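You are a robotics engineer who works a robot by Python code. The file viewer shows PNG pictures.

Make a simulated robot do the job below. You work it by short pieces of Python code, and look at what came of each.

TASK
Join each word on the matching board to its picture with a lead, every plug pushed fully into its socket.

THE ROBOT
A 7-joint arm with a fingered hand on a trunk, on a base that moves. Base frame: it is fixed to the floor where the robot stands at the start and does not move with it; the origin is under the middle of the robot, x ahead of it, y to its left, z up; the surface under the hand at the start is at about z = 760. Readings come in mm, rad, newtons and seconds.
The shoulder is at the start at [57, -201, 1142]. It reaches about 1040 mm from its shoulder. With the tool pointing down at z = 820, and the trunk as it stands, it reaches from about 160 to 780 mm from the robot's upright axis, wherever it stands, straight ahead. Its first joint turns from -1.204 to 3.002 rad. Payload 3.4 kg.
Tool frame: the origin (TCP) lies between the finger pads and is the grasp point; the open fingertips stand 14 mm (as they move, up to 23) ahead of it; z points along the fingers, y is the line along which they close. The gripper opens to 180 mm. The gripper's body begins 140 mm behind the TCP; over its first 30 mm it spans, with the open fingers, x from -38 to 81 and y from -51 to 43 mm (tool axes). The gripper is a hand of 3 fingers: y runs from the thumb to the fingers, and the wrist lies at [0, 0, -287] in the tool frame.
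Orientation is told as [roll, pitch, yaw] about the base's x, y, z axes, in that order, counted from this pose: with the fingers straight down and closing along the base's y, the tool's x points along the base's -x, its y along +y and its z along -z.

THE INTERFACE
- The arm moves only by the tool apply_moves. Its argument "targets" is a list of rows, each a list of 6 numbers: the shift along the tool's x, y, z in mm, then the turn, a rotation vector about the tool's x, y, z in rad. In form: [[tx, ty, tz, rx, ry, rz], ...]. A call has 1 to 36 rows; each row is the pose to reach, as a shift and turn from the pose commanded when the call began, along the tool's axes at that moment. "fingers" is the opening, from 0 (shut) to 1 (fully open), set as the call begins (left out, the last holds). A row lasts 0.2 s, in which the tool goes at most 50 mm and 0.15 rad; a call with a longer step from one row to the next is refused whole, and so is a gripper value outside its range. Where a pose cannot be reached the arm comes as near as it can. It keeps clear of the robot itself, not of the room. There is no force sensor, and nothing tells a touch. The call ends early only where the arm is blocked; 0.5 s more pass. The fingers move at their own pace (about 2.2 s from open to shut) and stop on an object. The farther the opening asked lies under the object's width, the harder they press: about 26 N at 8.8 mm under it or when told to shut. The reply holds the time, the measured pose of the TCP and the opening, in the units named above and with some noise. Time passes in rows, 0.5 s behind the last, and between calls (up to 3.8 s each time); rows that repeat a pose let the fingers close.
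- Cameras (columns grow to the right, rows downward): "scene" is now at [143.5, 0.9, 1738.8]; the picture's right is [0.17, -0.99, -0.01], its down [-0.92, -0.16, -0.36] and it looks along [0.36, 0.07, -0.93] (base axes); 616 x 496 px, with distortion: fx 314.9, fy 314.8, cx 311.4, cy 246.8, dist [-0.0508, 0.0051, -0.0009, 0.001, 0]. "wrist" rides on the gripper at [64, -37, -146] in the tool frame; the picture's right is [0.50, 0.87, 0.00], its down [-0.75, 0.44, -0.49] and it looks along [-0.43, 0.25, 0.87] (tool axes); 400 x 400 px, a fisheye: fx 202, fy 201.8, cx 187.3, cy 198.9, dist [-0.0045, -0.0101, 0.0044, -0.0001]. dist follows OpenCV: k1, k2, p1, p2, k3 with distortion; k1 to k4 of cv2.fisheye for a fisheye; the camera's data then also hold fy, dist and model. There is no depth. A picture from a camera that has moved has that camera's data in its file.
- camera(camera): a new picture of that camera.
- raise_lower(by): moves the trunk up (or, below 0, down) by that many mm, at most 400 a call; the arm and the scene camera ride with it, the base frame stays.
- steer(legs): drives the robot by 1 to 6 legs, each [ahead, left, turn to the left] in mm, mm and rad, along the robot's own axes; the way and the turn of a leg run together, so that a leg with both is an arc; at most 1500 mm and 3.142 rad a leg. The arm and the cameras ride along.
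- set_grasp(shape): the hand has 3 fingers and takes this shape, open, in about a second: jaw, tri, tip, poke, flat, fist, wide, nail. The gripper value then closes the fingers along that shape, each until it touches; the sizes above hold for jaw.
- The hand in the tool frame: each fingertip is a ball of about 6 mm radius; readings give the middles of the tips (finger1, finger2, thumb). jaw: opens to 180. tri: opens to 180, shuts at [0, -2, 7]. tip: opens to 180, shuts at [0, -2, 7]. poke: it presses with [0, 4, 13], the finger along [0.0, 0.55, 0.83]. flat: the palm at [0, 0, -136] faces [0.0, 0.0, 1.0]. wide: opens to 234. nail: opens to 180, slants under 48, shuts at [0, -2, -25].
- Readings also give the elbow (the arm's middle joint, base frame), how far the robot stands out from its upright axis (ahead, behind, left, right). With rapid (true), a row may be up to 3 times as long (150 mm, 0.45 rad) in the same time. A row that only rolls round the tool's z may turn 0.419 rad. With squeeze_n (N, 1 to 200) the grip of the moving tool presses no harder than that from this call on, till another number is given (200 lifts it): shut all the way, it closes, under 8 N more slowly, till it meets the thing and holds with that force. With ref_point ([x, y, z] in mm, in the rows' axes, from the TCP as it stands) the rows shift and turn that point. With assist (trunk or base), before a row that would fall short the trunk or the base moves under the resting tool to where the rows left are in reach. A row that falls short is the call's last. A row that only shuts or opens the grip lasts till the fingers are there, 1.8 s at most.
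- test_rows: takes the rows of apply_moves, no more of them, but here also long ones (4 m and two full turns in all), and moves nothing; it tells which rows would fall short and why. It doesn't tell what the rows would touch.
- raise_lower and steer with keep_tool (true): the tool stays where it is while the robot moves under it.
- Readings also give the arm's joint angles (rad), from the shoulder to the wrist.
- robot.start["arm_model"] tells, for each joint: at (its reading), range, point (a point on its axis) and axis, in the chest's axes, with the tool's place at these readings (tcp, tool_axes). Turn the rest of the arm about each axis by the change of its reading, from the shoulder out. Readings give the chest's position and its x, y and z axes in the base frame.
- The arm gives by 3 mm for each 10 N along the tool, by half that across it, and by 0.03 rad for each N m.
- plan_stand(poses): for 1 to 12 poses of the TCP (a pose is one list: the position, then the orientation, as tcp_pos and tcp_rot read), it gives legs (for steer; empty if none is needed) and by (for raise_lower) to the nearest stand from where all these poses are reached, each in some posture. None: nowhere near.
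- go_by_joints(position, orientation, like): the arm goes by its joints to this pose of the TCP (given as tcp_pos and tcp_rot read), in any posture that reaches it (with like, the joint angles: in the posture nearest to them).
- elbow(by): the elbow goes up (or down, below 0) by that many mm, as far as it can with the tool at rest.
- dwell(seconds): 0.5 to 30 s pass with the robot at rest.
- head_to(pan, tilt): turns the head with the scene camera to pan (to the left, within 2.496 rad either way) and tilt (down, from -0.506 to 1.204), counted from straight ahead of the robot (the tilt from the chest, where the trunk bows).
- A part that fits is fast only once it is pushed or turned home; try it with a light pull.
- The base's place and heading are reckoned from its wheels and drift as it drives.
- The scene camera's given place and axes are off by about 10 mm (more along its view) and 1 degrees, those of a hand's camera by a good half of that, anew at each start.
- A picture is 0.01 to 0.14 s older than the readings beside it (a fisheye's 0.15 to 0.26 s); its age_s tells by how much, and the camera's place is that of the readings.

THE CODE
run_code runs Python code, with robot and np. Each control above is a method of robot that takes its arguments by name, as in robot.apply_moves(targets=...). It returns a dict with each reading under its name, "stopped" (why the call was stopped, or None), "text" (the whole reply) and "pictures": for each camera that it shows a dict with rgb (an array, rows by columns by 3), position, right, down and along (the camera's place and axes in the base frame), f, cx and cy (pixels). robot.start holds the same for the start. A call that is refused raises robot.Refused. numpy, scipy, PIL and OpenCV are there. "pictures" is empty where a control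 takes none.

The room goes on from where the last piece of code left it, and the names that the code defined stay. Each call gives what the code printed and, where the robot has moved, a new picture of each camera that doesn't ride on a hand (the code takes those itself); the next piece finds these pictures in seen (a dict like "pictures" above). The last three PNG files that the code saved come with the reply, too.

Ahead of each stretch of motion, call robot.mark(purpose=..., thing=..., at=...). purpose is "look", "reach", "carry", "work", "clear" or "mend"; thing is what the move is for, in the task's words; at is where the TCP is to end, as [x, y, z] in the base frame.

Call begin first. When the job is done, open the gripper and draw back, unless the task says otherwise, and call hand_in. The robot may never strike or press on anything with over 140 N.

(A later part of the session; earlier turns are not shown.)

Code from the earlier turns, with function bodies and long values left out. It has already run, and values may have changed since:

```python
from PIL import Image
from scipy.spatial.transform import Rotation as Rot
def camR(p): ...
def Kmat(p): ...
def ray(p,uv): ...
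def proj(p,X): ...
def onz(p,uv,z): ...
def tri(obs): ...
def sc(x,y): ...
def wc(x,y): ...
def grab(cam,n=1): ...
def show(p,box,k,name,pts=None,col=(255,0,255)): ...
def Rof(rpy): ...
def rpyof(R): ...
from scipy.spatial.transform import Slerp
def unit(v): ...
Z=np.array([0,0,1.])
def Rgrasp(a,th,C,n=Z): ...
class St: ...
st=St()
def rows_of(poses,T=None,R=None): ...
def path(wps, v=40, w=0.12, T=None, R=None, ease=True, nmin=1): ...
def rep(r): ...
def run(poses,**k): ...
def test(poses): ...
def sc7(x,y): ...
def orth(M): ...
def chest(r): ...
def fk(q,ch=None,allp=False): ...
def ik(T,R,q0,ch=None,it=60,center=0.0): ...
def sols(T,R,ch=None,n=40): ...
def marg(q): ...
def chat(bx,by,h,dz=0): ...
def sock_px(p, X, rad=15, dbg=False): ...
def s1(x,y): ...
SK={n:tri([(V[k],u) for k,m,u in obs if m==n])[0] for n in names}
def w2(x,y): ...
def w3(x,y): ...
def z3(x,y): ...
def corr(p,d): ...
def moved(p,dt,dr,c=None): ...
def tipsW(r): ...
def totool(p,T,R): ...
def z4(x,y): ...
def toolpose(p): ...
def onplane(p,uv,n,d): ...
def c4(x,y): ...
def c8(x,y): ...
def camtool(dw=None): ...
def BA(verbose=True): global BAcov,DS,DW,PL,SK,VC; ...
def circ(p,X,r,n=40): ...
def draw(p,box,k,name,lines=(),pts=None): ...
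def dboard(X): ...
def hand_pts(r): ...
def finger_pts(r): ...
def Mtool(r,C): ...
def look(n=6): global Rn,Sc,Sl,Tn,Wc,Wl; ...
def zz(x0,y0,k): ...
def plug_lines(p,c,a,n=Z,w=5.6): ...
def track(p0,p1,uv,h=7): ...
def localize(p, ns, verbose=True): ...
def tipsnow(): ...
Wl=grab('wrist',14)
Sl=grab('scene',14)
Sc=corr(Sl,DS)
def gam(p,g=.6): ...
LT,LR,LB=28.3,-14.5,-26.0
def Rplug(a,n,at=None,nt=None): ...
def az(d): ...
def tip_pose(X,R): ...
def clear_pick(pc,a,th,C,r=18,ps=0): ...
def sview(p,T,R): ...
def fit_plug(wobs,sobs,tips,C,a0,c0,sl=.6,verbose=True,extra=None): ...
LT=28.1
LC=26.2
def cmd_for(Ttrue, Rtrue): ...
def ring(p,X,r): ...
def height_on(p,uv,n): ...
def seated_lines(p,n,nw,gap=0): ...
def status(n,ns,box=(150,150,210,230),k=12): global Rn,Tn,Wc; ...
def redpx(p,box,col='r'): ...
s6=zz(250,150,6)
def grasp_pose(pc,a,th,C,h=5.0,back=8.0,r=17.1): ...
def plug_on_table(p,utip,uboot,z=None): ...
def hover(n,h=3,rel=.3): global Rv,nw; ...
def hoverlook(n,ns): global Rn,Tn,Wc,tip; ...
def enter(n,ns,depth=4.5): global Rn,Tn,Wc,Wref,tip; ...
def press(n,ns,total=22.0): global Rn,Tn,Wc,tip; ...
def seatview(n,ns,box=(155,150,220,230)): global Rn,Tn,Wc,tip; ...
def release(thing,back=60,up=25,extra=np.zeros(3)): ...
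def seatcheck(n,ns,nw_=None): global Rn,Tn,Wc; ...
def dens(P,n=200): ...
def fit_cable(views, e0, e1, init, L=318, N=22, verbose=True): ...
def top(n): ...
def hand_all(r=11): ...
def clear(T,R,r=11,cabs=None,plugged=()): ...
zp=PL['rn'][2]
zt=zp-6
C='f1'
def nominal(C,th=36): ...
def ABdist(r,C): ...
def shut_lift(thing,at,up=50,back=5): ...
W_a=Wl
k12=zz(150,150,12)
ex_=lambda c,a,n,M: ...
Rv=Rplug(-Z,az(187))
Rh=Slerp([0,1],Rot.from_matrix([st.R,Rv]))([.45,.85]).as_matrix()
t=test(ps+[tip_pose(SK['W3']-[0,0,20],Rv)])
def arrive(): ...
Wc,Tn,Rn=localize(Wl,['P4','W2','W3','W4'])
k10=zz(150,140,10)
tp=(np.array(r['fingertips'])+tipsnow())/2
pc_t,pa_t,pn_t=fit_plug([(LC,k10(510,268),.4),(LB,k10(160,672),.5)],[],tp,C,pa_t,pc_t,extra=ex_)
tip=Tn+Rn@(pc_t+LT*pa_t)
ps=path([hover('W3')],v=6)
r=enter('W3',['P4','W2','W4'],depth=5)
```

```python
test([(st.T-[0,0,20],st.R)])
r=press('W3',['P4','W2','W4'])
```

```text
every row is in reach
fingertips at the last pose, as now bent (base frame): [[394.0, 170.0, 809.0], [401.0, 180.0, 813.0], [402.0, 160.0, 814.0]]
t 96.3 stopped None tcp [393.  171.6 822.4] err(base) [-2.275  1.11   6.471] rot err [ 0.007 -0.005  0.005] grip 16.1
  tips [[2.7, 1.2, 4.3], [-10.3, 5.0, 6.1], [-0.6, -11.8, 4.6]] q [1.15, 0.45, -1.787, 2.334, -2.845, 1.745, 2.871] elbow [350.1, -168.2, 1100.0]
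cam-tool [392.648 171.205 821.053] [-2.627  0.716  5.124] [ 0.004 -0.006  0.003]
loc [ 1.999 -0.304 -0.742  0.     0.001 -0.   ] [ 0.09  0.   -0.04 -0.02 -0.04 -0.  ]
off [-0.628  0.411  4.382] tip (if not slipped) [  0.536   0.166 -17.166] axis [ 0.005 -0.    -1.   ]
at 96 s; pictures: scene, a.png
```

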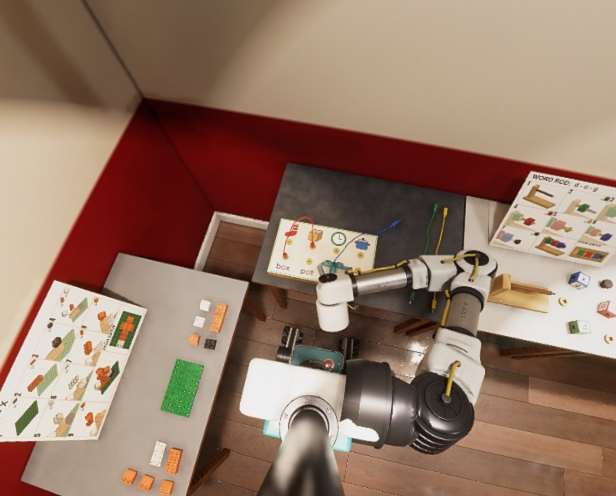

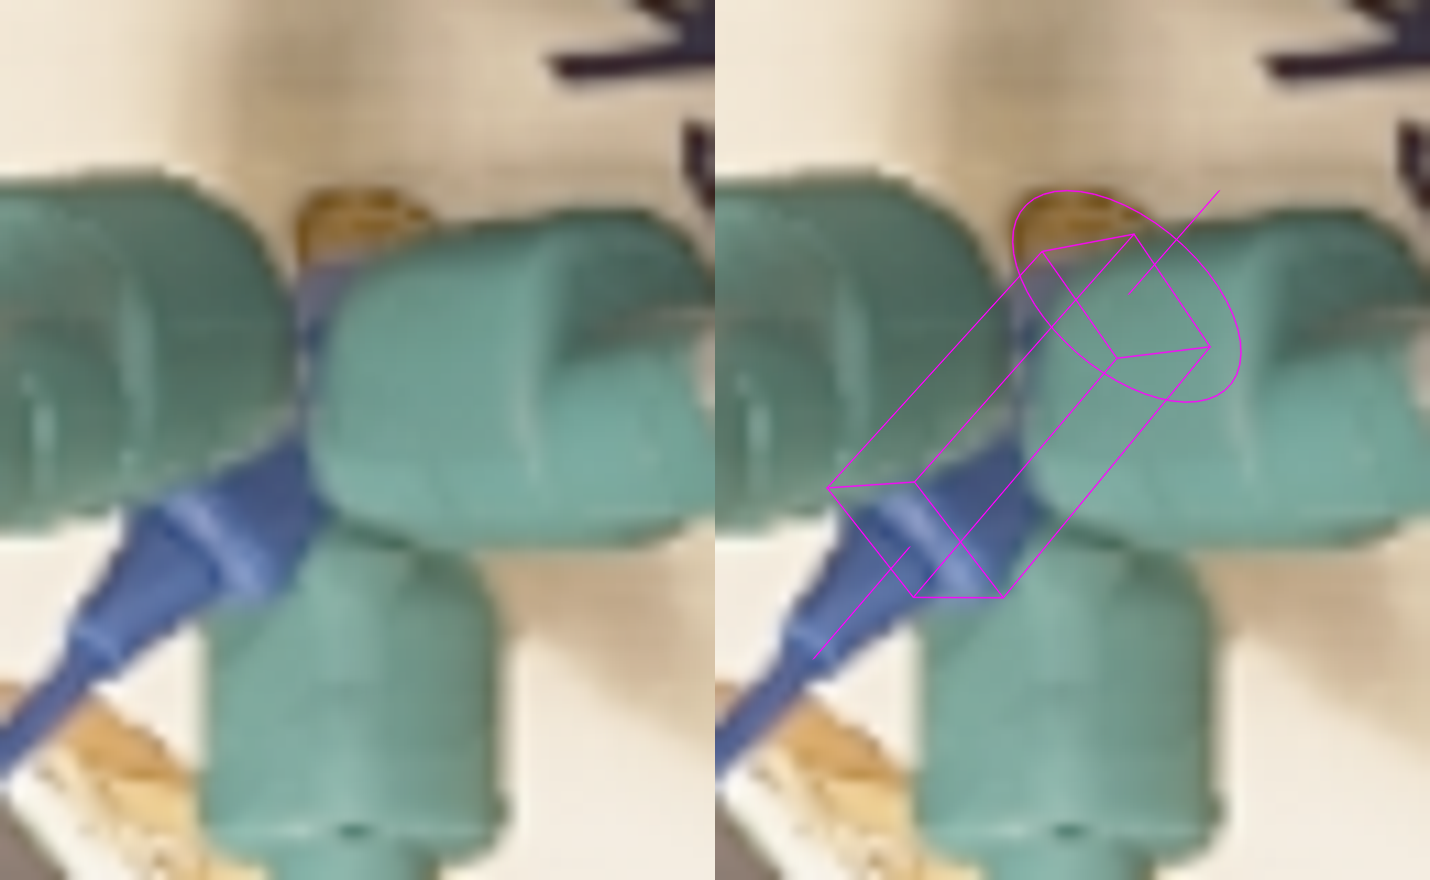

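```python
k11=zz(155,150,11);u0=k11(88,663);print(height_on(Wc,u0,'W3'));Wa=Wl
ps=path([(st.T+[-.5,0,-2.5],st.R)],v=1.2)
r=run(ps+[ps[-1]]*3,fingers=0,squeeze_n=19)
seatview('W3',['P4','W2','W4'])
u=track(Wa,Wl,u0+[3,-4],h=7)-[3,-4];print(u-u0,height_on(Wc,u,'W3'))
```

```text
(np.float64(40.64), 0.32)
t 98.3 stopped None tcp [392.8 170.6 819.6] err(base) [-1.975  0.11   6.171] rot err [ 0.006 -0.005  0.004] grip 16.2
  tips [[2.2, -0.2, 4.3], [-10.6, 3.7, 4.9], [-0.6, -11.8, 4.6]] q [1.147, 0.445, -1.787, 2.33, -2.85, 1.747, 2.871] elbow [344.8, -168.7, 1099.8]
cam-tool [393.45  170.186 820.295] [-1.325 -0.303  6.866] [ 0.004 -0.005  0.003]
loc [ 0.351  1.365 -1.338  0.001  0.     0.   ] [ 0.06  0.05 -0.04 -0.01  0.   -0.03]
off [-0.974  1.061  5.529] tip (if not slipped) [ -0.337   0.819 -18.529] axis [ 0.004 -0.    -1.   ]
[-1.25  0.75] (np.float64(40.27), -0.29)
at 98 s; pictures: scene, a.png
```

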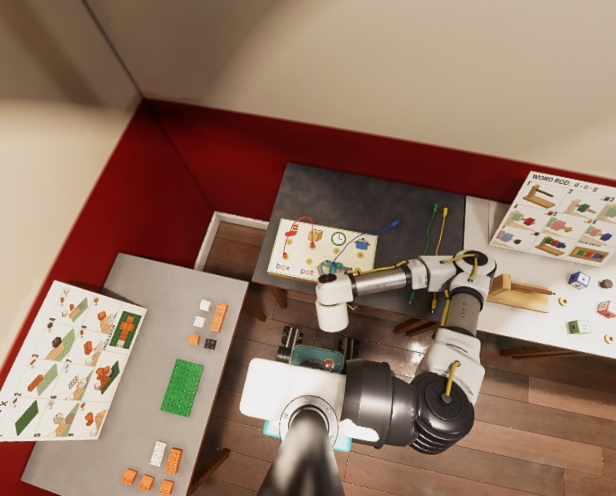

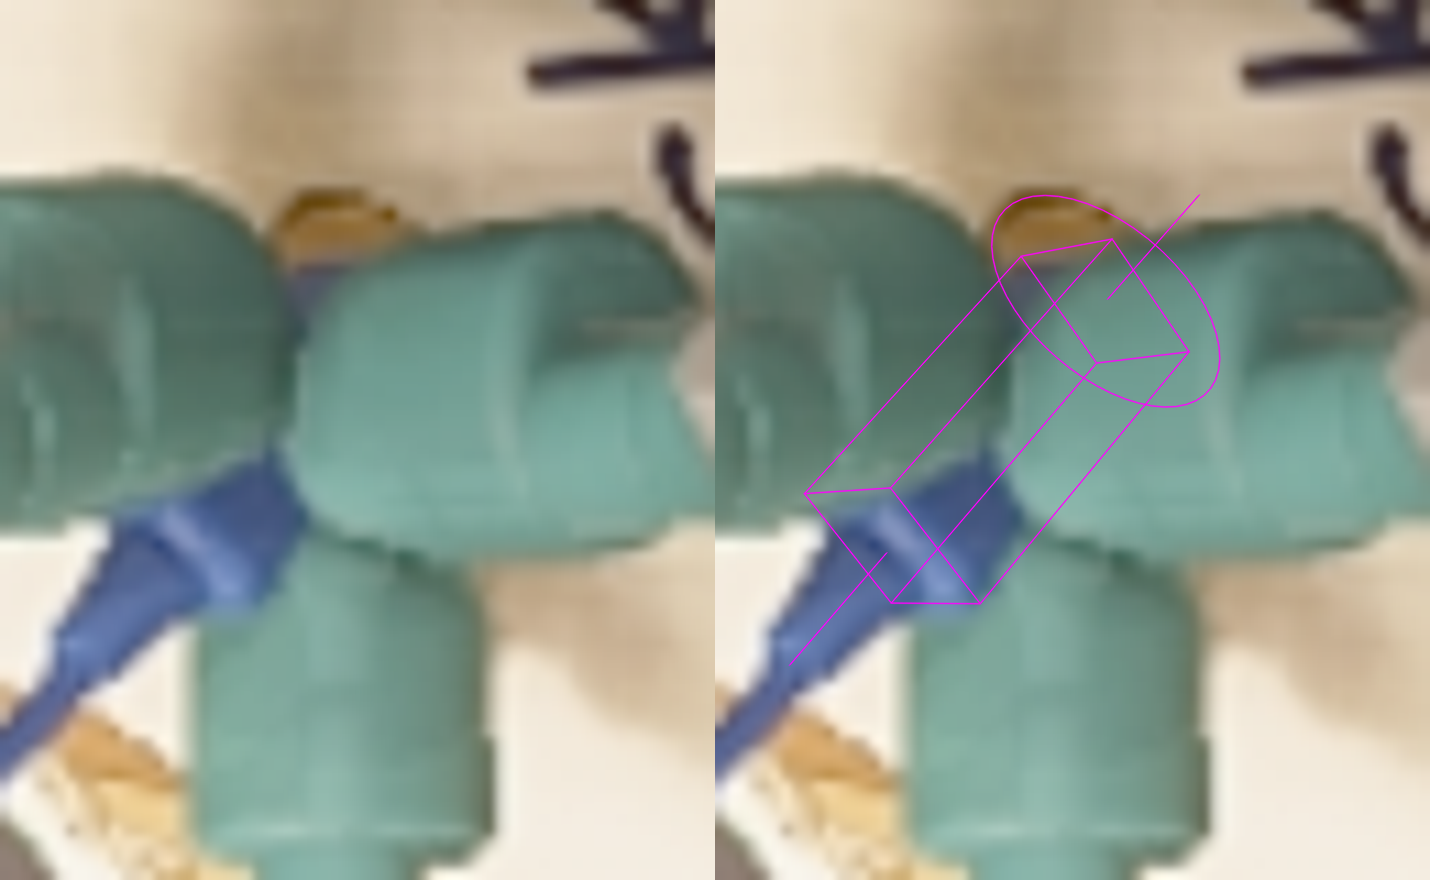

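```python
test([(st.T-st.R[:,2]*25+[0,0,6],st.R),(st.T-st.R[:,2]*35+[0,0,56],st.R)])
r=release('blue lead, first plug',back=35,up=50)
seatcheck('W3',['P4','W2','W4'])
```

```text
every row is in reach
fingertips at the last pose, as now bent (base frame): [[374.0, 168.0, 892.0], [380.0, 177.0, 897.0], [380.0, 159.0, 896.0]]
t 99.3 stopped None tcp [393.5 172.  821.3] err(base) [-0.691  0.874  2.043] rot err [0.005 0.001 0.004] grip 15.8
  tips [[2.4, 1.2, 3.8], [-10.4, 3.9, 5.4], [-0.6, -11.8, 4.6]] q [1.148, 0.449, -1.782, 2.334, -2.84, 1.751, 2.868] elbow [348.1, -166.5, 1097.4]
t 102.4 stopped None tcp [369.4 168.5 894.9] err(base) [-1.933 -0.829 -0.801] rot err [0.002 0.001 0.001] grip 34.0
  tips [[20.3, 11.7, 7.2], [-20.0, 11.1, 7.1], [-0.7, -23.3, 6.6]] q [1.211, 0.407, -1.66, 2.477, -2.679, 1.932, 2.885] elbow [369.0, -153.2, 1121.6]
cam-tool [369.324 169.441 894.485] [-2.01   0.112 -1.217] [0.003 0.002 0.001]
loc [ 0.48   0.057 -0.497 -0.     0.     0.   ] [ 0.07 -0.04  0.02 -0.02 -0.07  0.05]
box (178, 117, 228, 177)
at 102 s; pictures: scene, a.png, b.png, c.png
```

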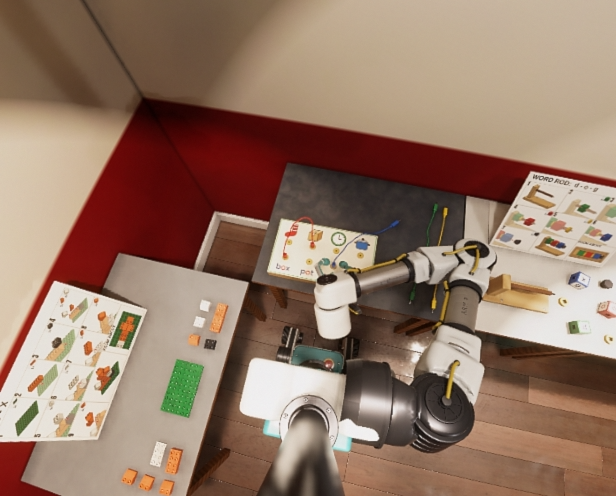

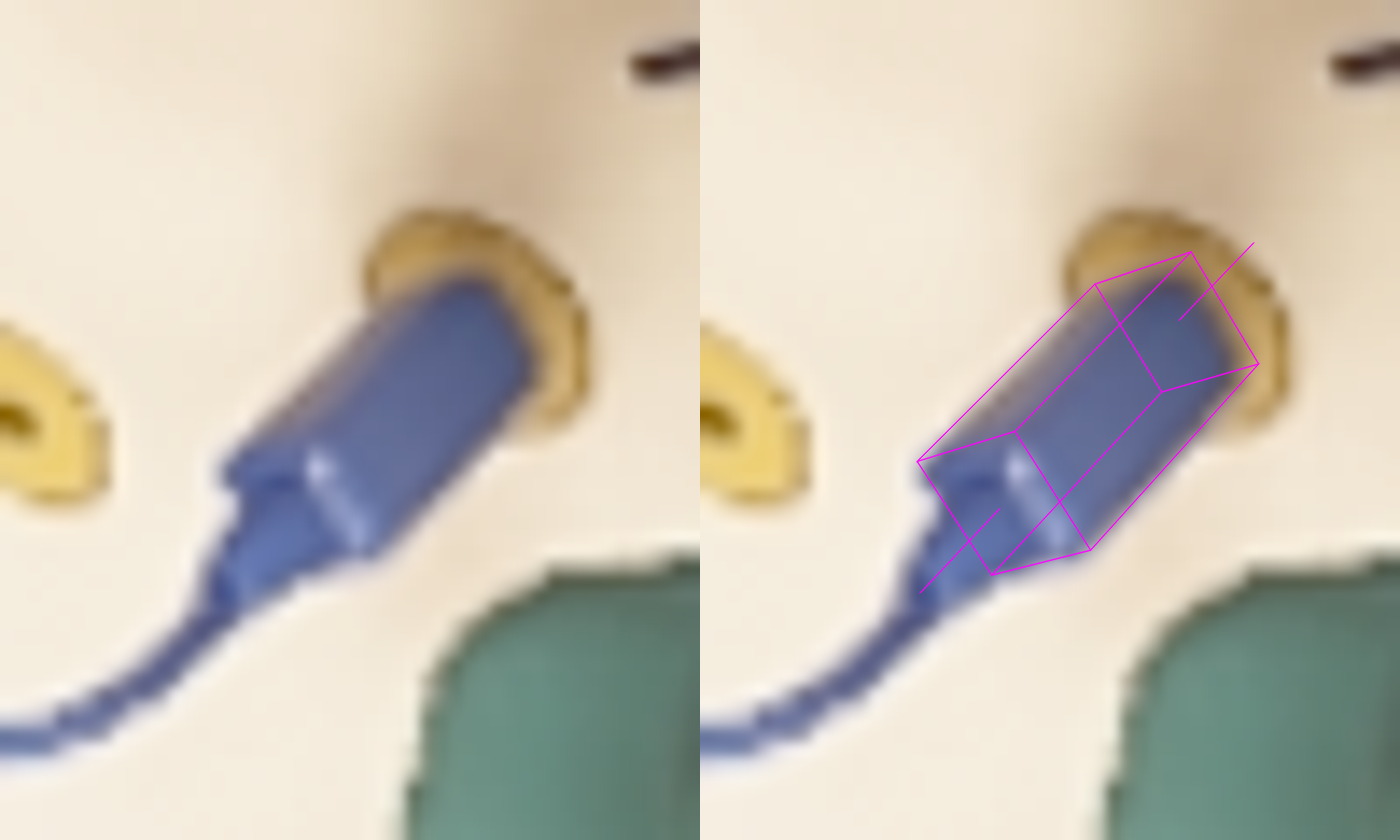

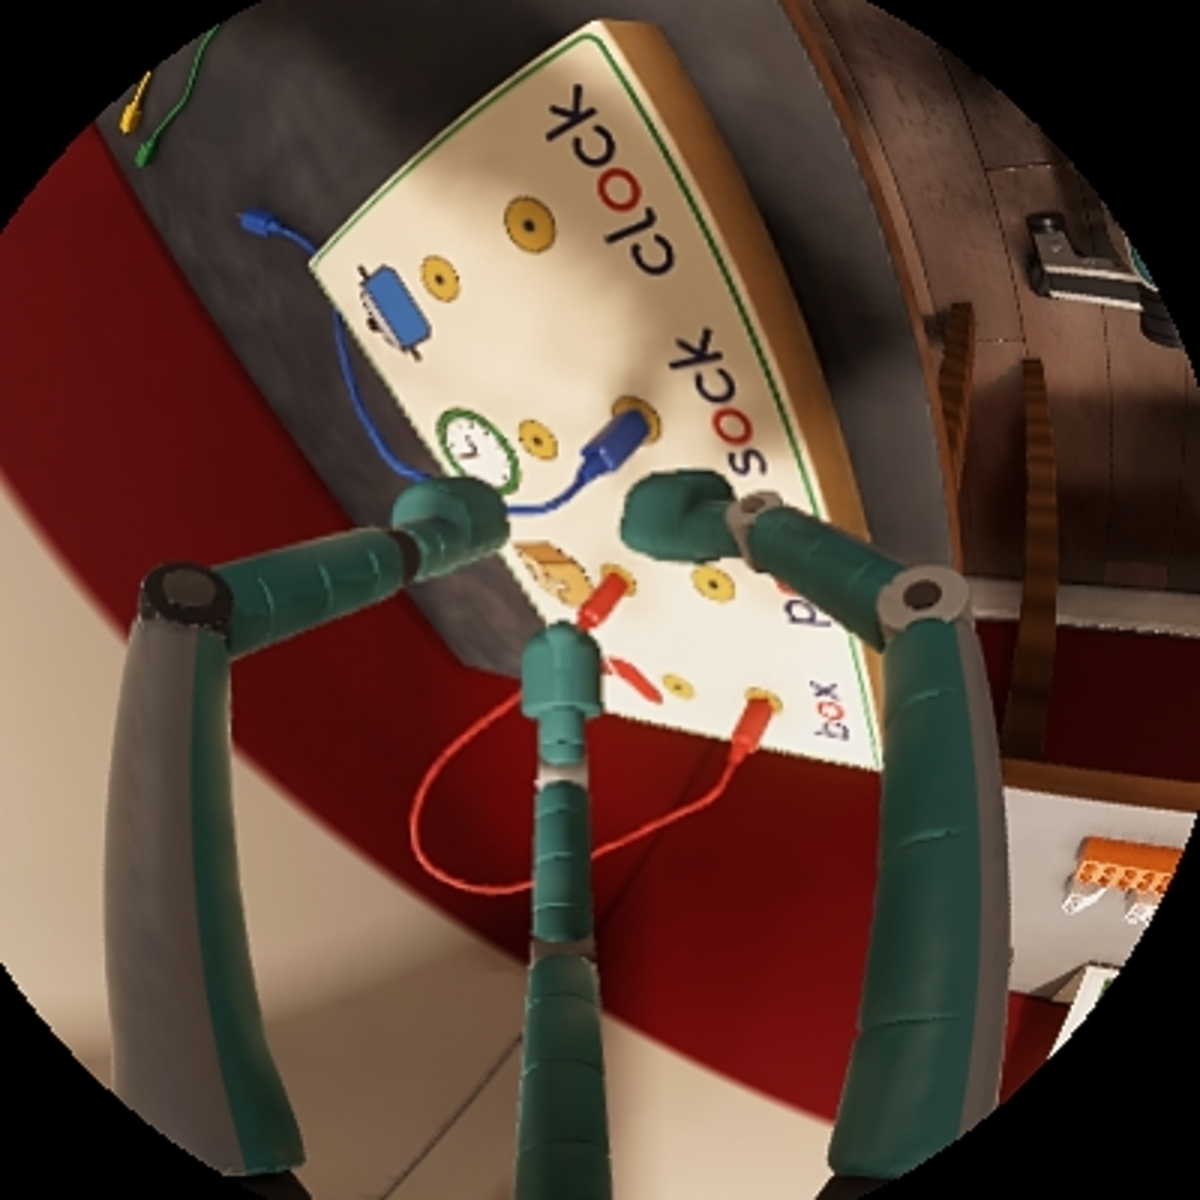

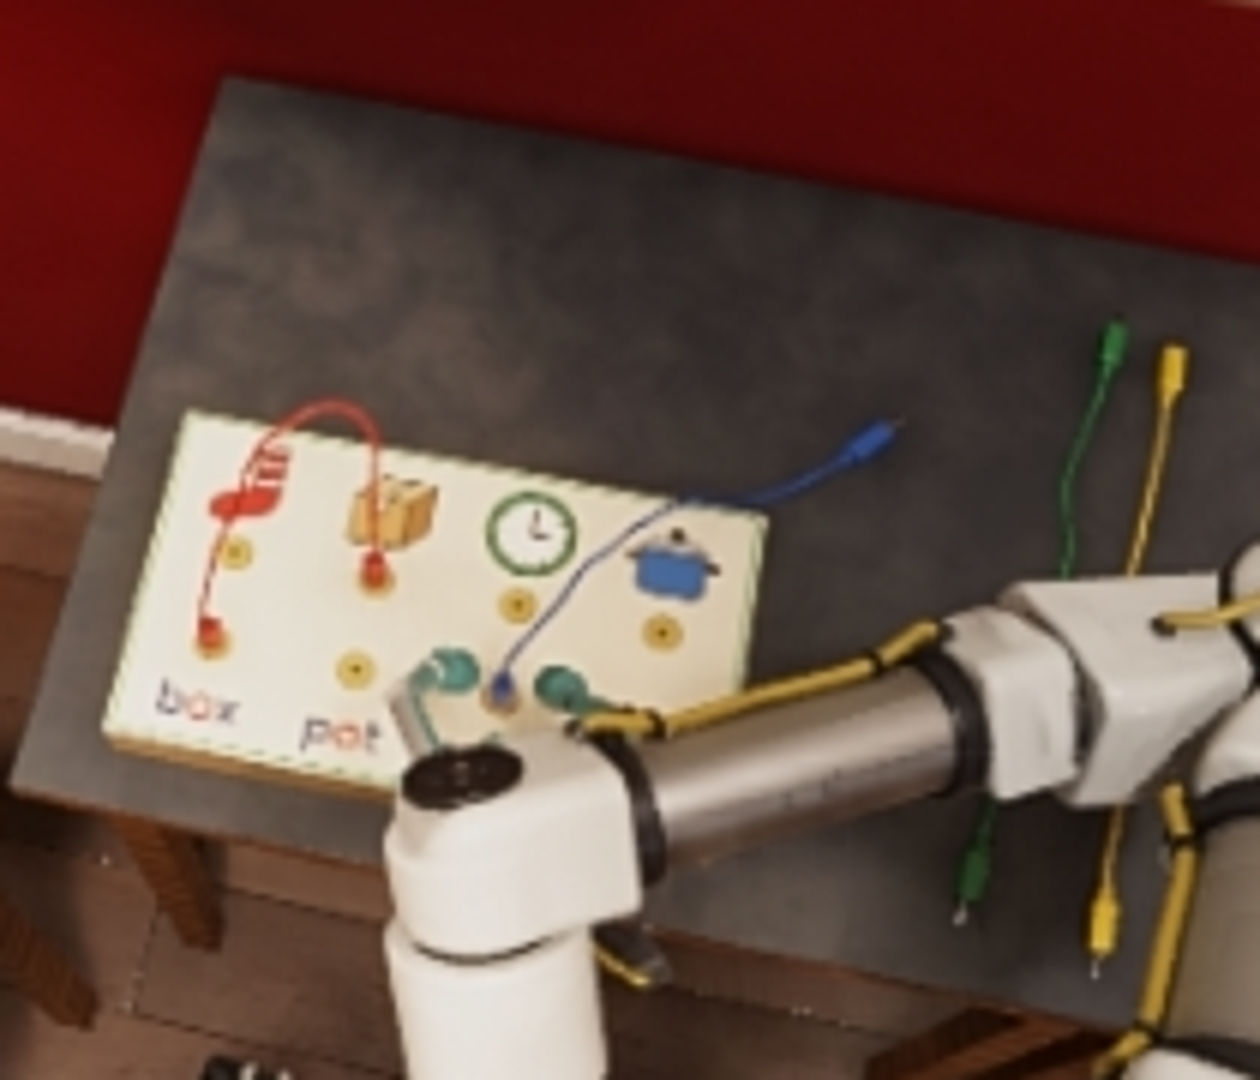

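```python
X=onz(Sc,[s6(902,421),s6(873,441),s6(843,460)],zp);print(X,tri([(Sc,s6(873,441)),(Wc,w3(258,223))]))
pc=X[1].copy();a=unit(X[0]-X[2]);print(np.degrees(np.arctan2(a[1],a[0])),clear_pick(pc,a,47,'th'))
C='th';Tg,Rg=grasp_pose(pc,a,47,C)
Rmid=Slerp([0,1],Rot.from_matrix([st.R,Rg]))([.3,.85]).as_matrix()
ps=path([([430,110,925],Rmid[0]),([590,20,865],Rmid[1]),(Tg+[0,0,24]-5*a,Rg)],v=40)
print([min(clear(T,R,r=20,plugged=['W1','P2','W3']).values()) for T,R in ps])
t=test(ps+[(Tg,Rg)])
robot.mark(purpose='reach',thing='blue lead, second plug',at=Tg.tolist())
if 'every row' in t['text']:
    r=run(ps+[ps[-1]]*4,fingers=22/180)
    look(8)
    draw(gam(Wl),(160,140,240,220),12,'a.png',plug_lines(Wc,pc,a));show(Wl,(0,0,400,400),2,'b.png')
```

```text
[[640.315 -50.126 767.672]
 [623.287 -33.245 767.672]
 [606.986 -15.841 767.672]] (array([623.38 , -31.977, 768.25 ]), [np.float64(1.221536864613679), np.float64(1.2215368646137947)])
-45.80966113630132 33.9
[48, 61, 78, 96, 115, 123, 138, 141, 138, 125, 121]
every row is in reach
fingertips at the last pose, as now bent (base frame): [[601.0, -39.0, 764.0], [630.0, -11.0, 765.0], [633.0, -43.0, 788.0]]
t 105.5 stopped None tcp [614.5 -24.2 803.7] err(base) [ 0.155 -0.153  1.931] rot err [0.001 0.001 0.003] grip 20.5
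  tips [[15.0, 8.5, 8.5], [-14.9, 8.5, 7.6], [0.3, -17.0, 8.5]] q [1.351, 0.503, -1.773, 1.62, -2.496, 1.607, 2.068] elbow [369.8, -184.8, 1167.8]
cam-tool [614.643 -24.28  802.374] [ 0.298 -0.232  0.604] [-0.001  0.001  0.001]
at 106 s; pictures: scene, a.png, b.png
```

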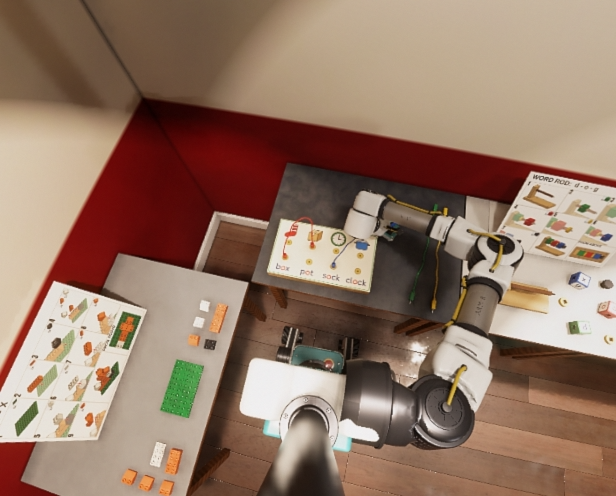

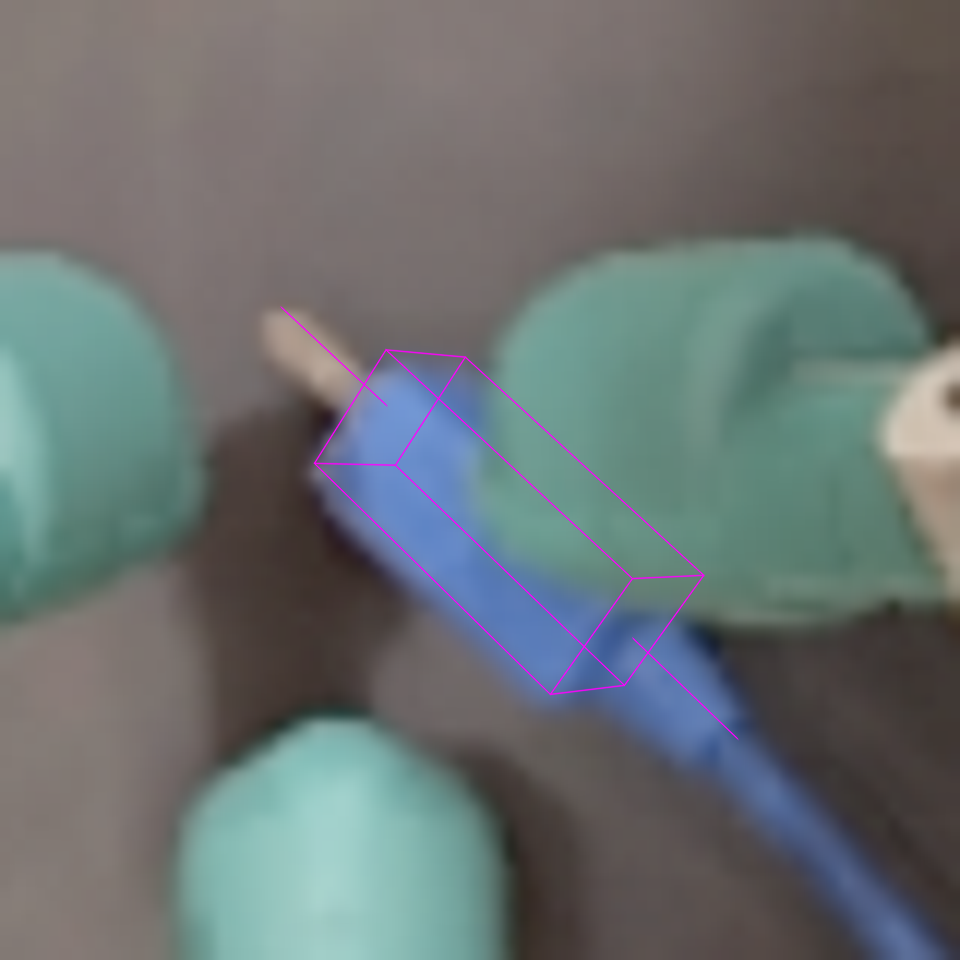

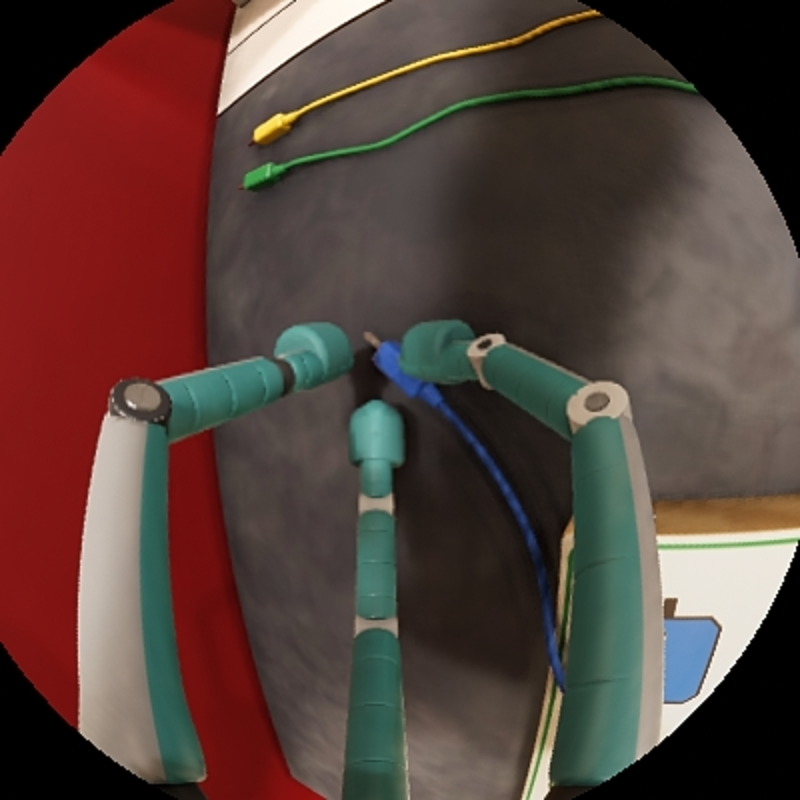

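```python
g12=zz(160,140,12)
pc2,a=plug_on_table(Wc,g12(266,314),g12(728,748));pc=pc2*.7+pc*.3
def down_and_shut(pc,a,C,sq=14,th=47):
    global Tg,Rg,W_a
    Tg,Rg=grasp_pose(pc,a,th,C,h=5.0)
    ps=path([(Tg+[0,0,13],Rg),(Tg,Rg)],v=6,w=.06)
    r=run(ps+[ps[-1]]*1)
    look(3);W_a=Wl
    r=run([(st.T+[0,0,-1.0],st.R)]*6,fingers=0,squeeze_n=sq);print('AB',ABdist(r,C))
    look(4);print(Tn+np.array(r['fingertips'])@Rn.T-[0,0,zt],tipsnow())
    Image.fromarray(np.hstack([show(gam(W_a),(155,150,220,230),11,None),draw(gam(Wl),(155,150,220,230),11,None,plug_lines(Wc,pc,a))])).save('a.png');return r
r=down_and_shut(pc,a,C)
```

```text
plug [624.338 -32.587 767.672] az -45.5 len 54.9
t 107.1 stopped None tcp [617.7 -27.8 779.5] err(base) [-0.835 -0.598  1.731] rot err [ 0.001  0.001 -0.005] grip 20.5
  tips [[15.4, 9.0, 6.6], [-14.9, 8.5, 7.6], [0.3, -17.0, 8.5]] q [1.314, 0.492, -1.782, 1.573, -2.525, 1.567, 2.07] elbow [366.1, -183.5, 1157.3]
cam-tool [618.239 -28.656 779.158] [-0.296 -1.453  1.389] [ 0.001  0.001 -0.006]
t 109.4 stopped None tcp [617.3 -28.2 779. ] err(base) [-1.235 -0.998  2.231] rot err [-0.002 -0.003 -0.006] grip 8.5
  tips [[10.2, 4.0, 6.4], [-9.9, 3.6, 6.6], [0.2, -4.7, 4.3]] q [1.312, 0.49, -1.784, 1.569, -2.531, 1.567, 2.072] elbow [369.0, -182.8, 1157.2]
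AB 20.104974508812493
cam-tool [617.942 -28.547 778.266] [-0.593 -1.345  1.497] [-0.004 -0.003 -0.005]
[[611.653 -36.723   9.204]
 [626.36  -23.015   9.309]
 [622.24  -33.252  16.685]] [[10.828  4.061  6.836]
 [-9.683  3.672  7.199]
 [ 0.18  -4.267  5.031]]
at 109 s; pictures: scene, a.png
```

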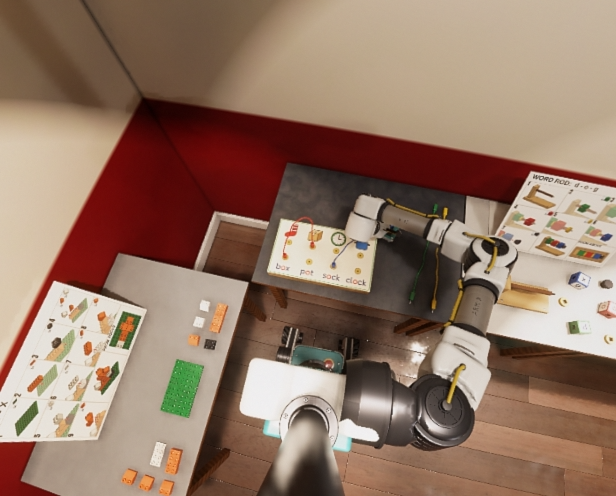

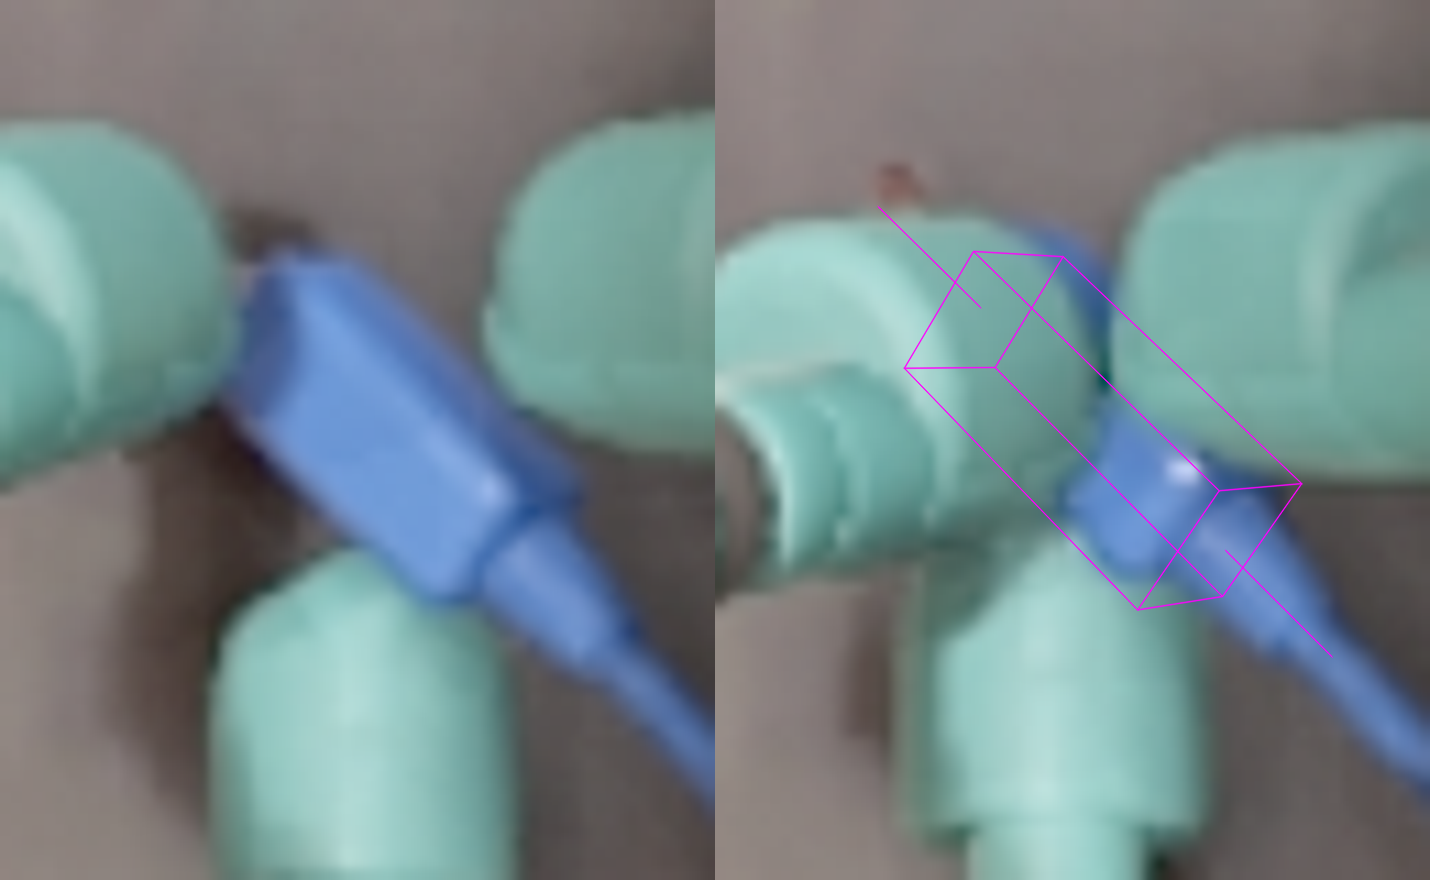

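```python
def lift(thing,at,d):
    robot.mark(purpose='carry',thing=thing,at=list(map(float,at)))
    ps=path([(st.T+[0,0,10],st.R)],v=3.5,ease=False)+path([(st.T+d,st.R)],v=12,T=st.T+[0,0,10])
    r=run(ps+[ps[-1]]*2);print('AB',ABdist(r,C));look(10);print(tipsnow())
    show(gam(Wl),(150,150,225,230),12,'a.png');return r
r=lift('blue lead, second plug to the picture of the sock',SK['P1']+[12,0,36],np.array([-12,20,60.]))
```

```text
t 111.9 stopped None tcp [605.8  -7.3 835.2] err(base) [-0.735 -0.098 -1.569] rot err [ 0.002  0.002 -0.004] grip 7.2
  tips [[10.3, 5.7, 7.0], [-10.0, 4.3, 7.3], [-0.3, -4.3, 5.2]] q [1.389, 0.492, -1.752, 1.674, -2.456, 1.676, 2.075] elbow [373.0, -182.8, 1184.8]
AB 20.350429970887593
cam-tool [606.433  -6.873 834.344] [-0.102  0.329 -2.425] [ 0.002  0.001 -0.005]
[[10.127  5.265  7.081]
 [-9.671  5.388  6.966]
 [ 0.18  -4.267  5.031]]
at 112 s; pictures: scene, a.png
```

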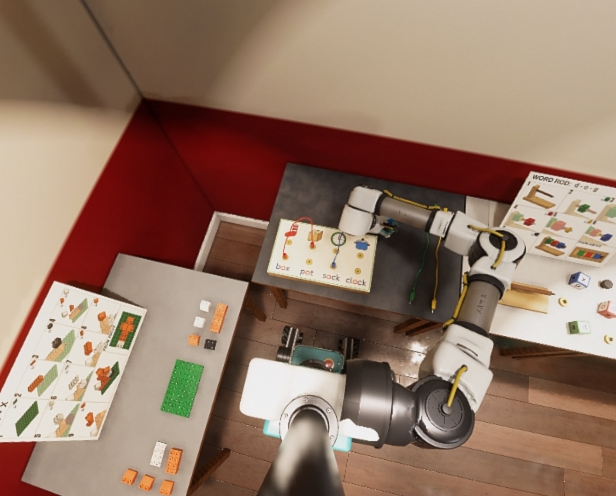

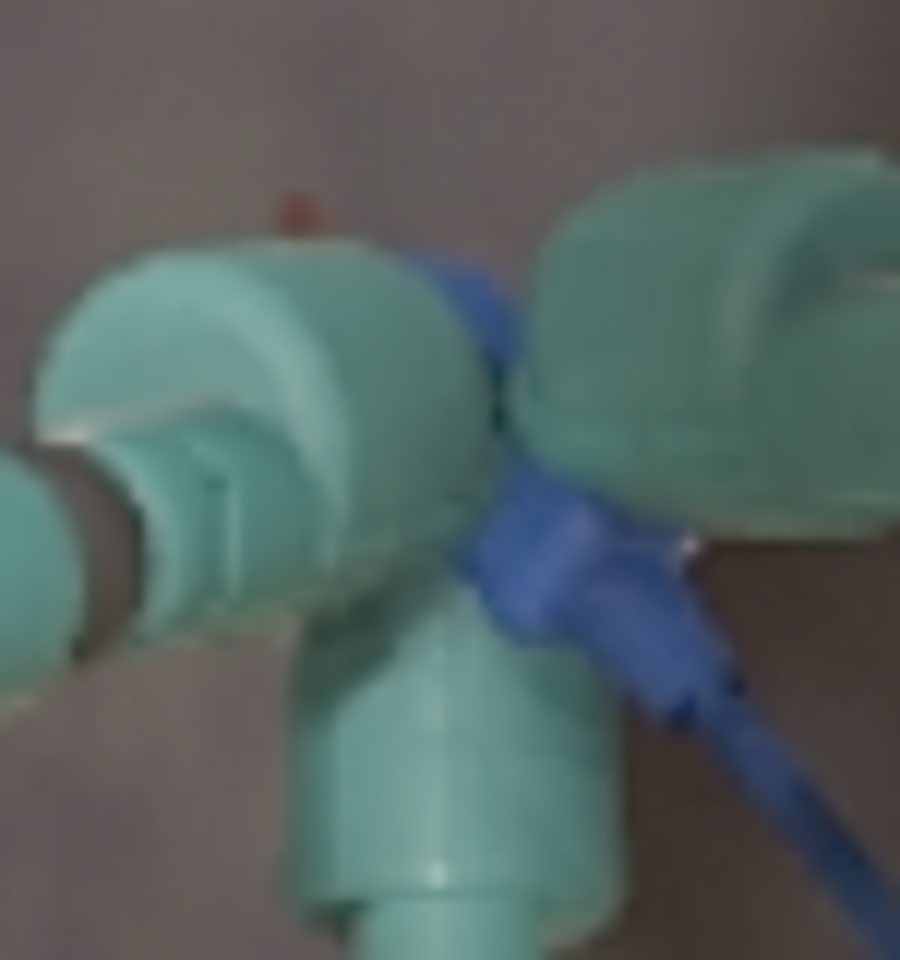

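```python
ex_=lambda c,a,n,M:[((M-c)@n-3.8)/1.5]
tp=(np.array(r['fingertips'])+tipsnow())/2
pc_t,pa_t,pn_t=nominal(C,42)
pc_t,pa_t,pn_t=fit_plug([(LC,k12(304,222),.4),(LB,k12(710,700),.5)],[],tp,C,pa_t,pc_t,extra=ex_)
for d in(-10,-15,-20):
    Rv=Rplug(-Z,az(d));Rv2=Rplug(-Z,az(-35))
    Rh=Slerp([0,1],Rot.from_matrix([st.R,Rv2]))([.55]).as_matrix()
    ps=path([tip_pose([590,90,850],Rh[0]),tip_pose([565,240,845],Rv2),tip_pose([530,335,832],Rplug(-Z,az(-27))),tip_pose(SK['P1']+[0,0,18],Rv)],v=28,w=.11)
    print(d,len(ps),[min(clear(T,R,plugged=['W1','P2','W3']).values()) for T,R in ps]);t=test(ps+[tip_pose(SK['P1']-[0,0,24],Rv)])
```

```text
c [-0.21   2.424 14.486] a [ 0.011 -0.625  0.781] theta 38.7 skew -0.7 tip [  0.103 -15.128  36.428] sd [0.518 0.466 1.045] res [-0.   0.1 -0.1  0.2 -0.2 -0.7 -0.1 -0.9]
pinch along,up -7.5 2.5 C along,up -3.1 11.1 AB 20.1
-10 21 [135, 154, 162, 164, 156, 148, 140, 133, 125, 115, 103, 90, 77, 63, 51, 39, 32, 26, 16, 11, 12]
every row is in reach
fingertips at the last pose, as now bent (base frame): [[470.0, 330.0, 811.0], [473.0, 350.0, 811.0], [480.0, 339.0, 807.0]]
-15 20 [135, 154, 162, 164, 155, 147, 139, 131, 123, 112, 100, 86, 72, 59, 45, 36, 30, 19, 8, 8]
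every row is in reach
fingertips at the last pose, as now bent (base frame): [[469.0, 330.0, 811.0], [474.0, 349.0, 811.0], [480.0, 338.0, 807.0]]
-20 20 [135, 154, 162, 164, 155, 146, 139, 131, 123, 112, 100, 86, 72, 59, 45, 36, 30, 17, 6, 4]
every row is in reach
fingertips at the last pose, as now bent (base frame): [[468.0, 330.0, 811.0], [475.0, 349.0, 811.0], [479.0, 337.0, 807.0]]
at 112 s; pictures: scene
```

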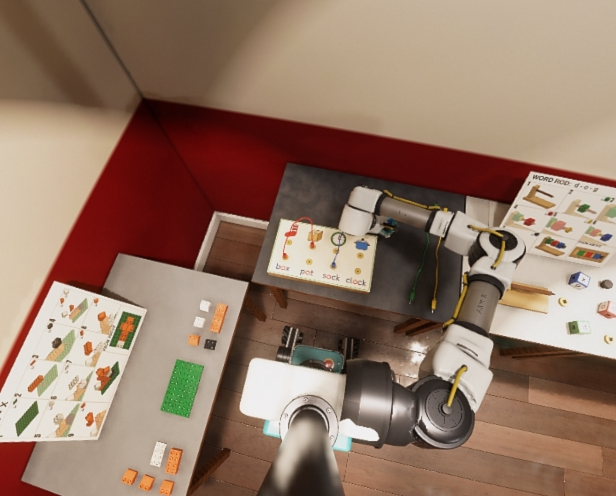

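```python
Rv=Rplug(-Z,az(-13))
ps=path([tip_pose([590,90,850],Rh[0]),tip_pose([565,240,845],Rv2),tip_pose([530,335,832],Rplug(-Z,az(-27))),tip_pose(SK['P1']+[0,0,18],Rv)],v=26,w=.11)
r=run(ps+[ps[-1]]*4);arrive()
```

```text
t 118.8 stopped None tcp [481.3 338.6 856. ] err(base) [1.336 0.332 0.424] rot err [-0.002  0.002  0.002] grip 6.0
  tips [[10.3, 5.7, 7.0], [-10.0, 4.3, 7.3], [0.1, -3.6, 6.0]] q [1.44, -0.209, -2.244, 0.478, -0.567, 1.63, 0.733] elbow [393.0, 77.6, 1185.5]
cam-tool [480.649 339.19  855.004] [ 0.685  0.922 -0.571] [-0.     0.001  0.003]
at 119 s; pictures: scene, a.png, c.png, b.png
```

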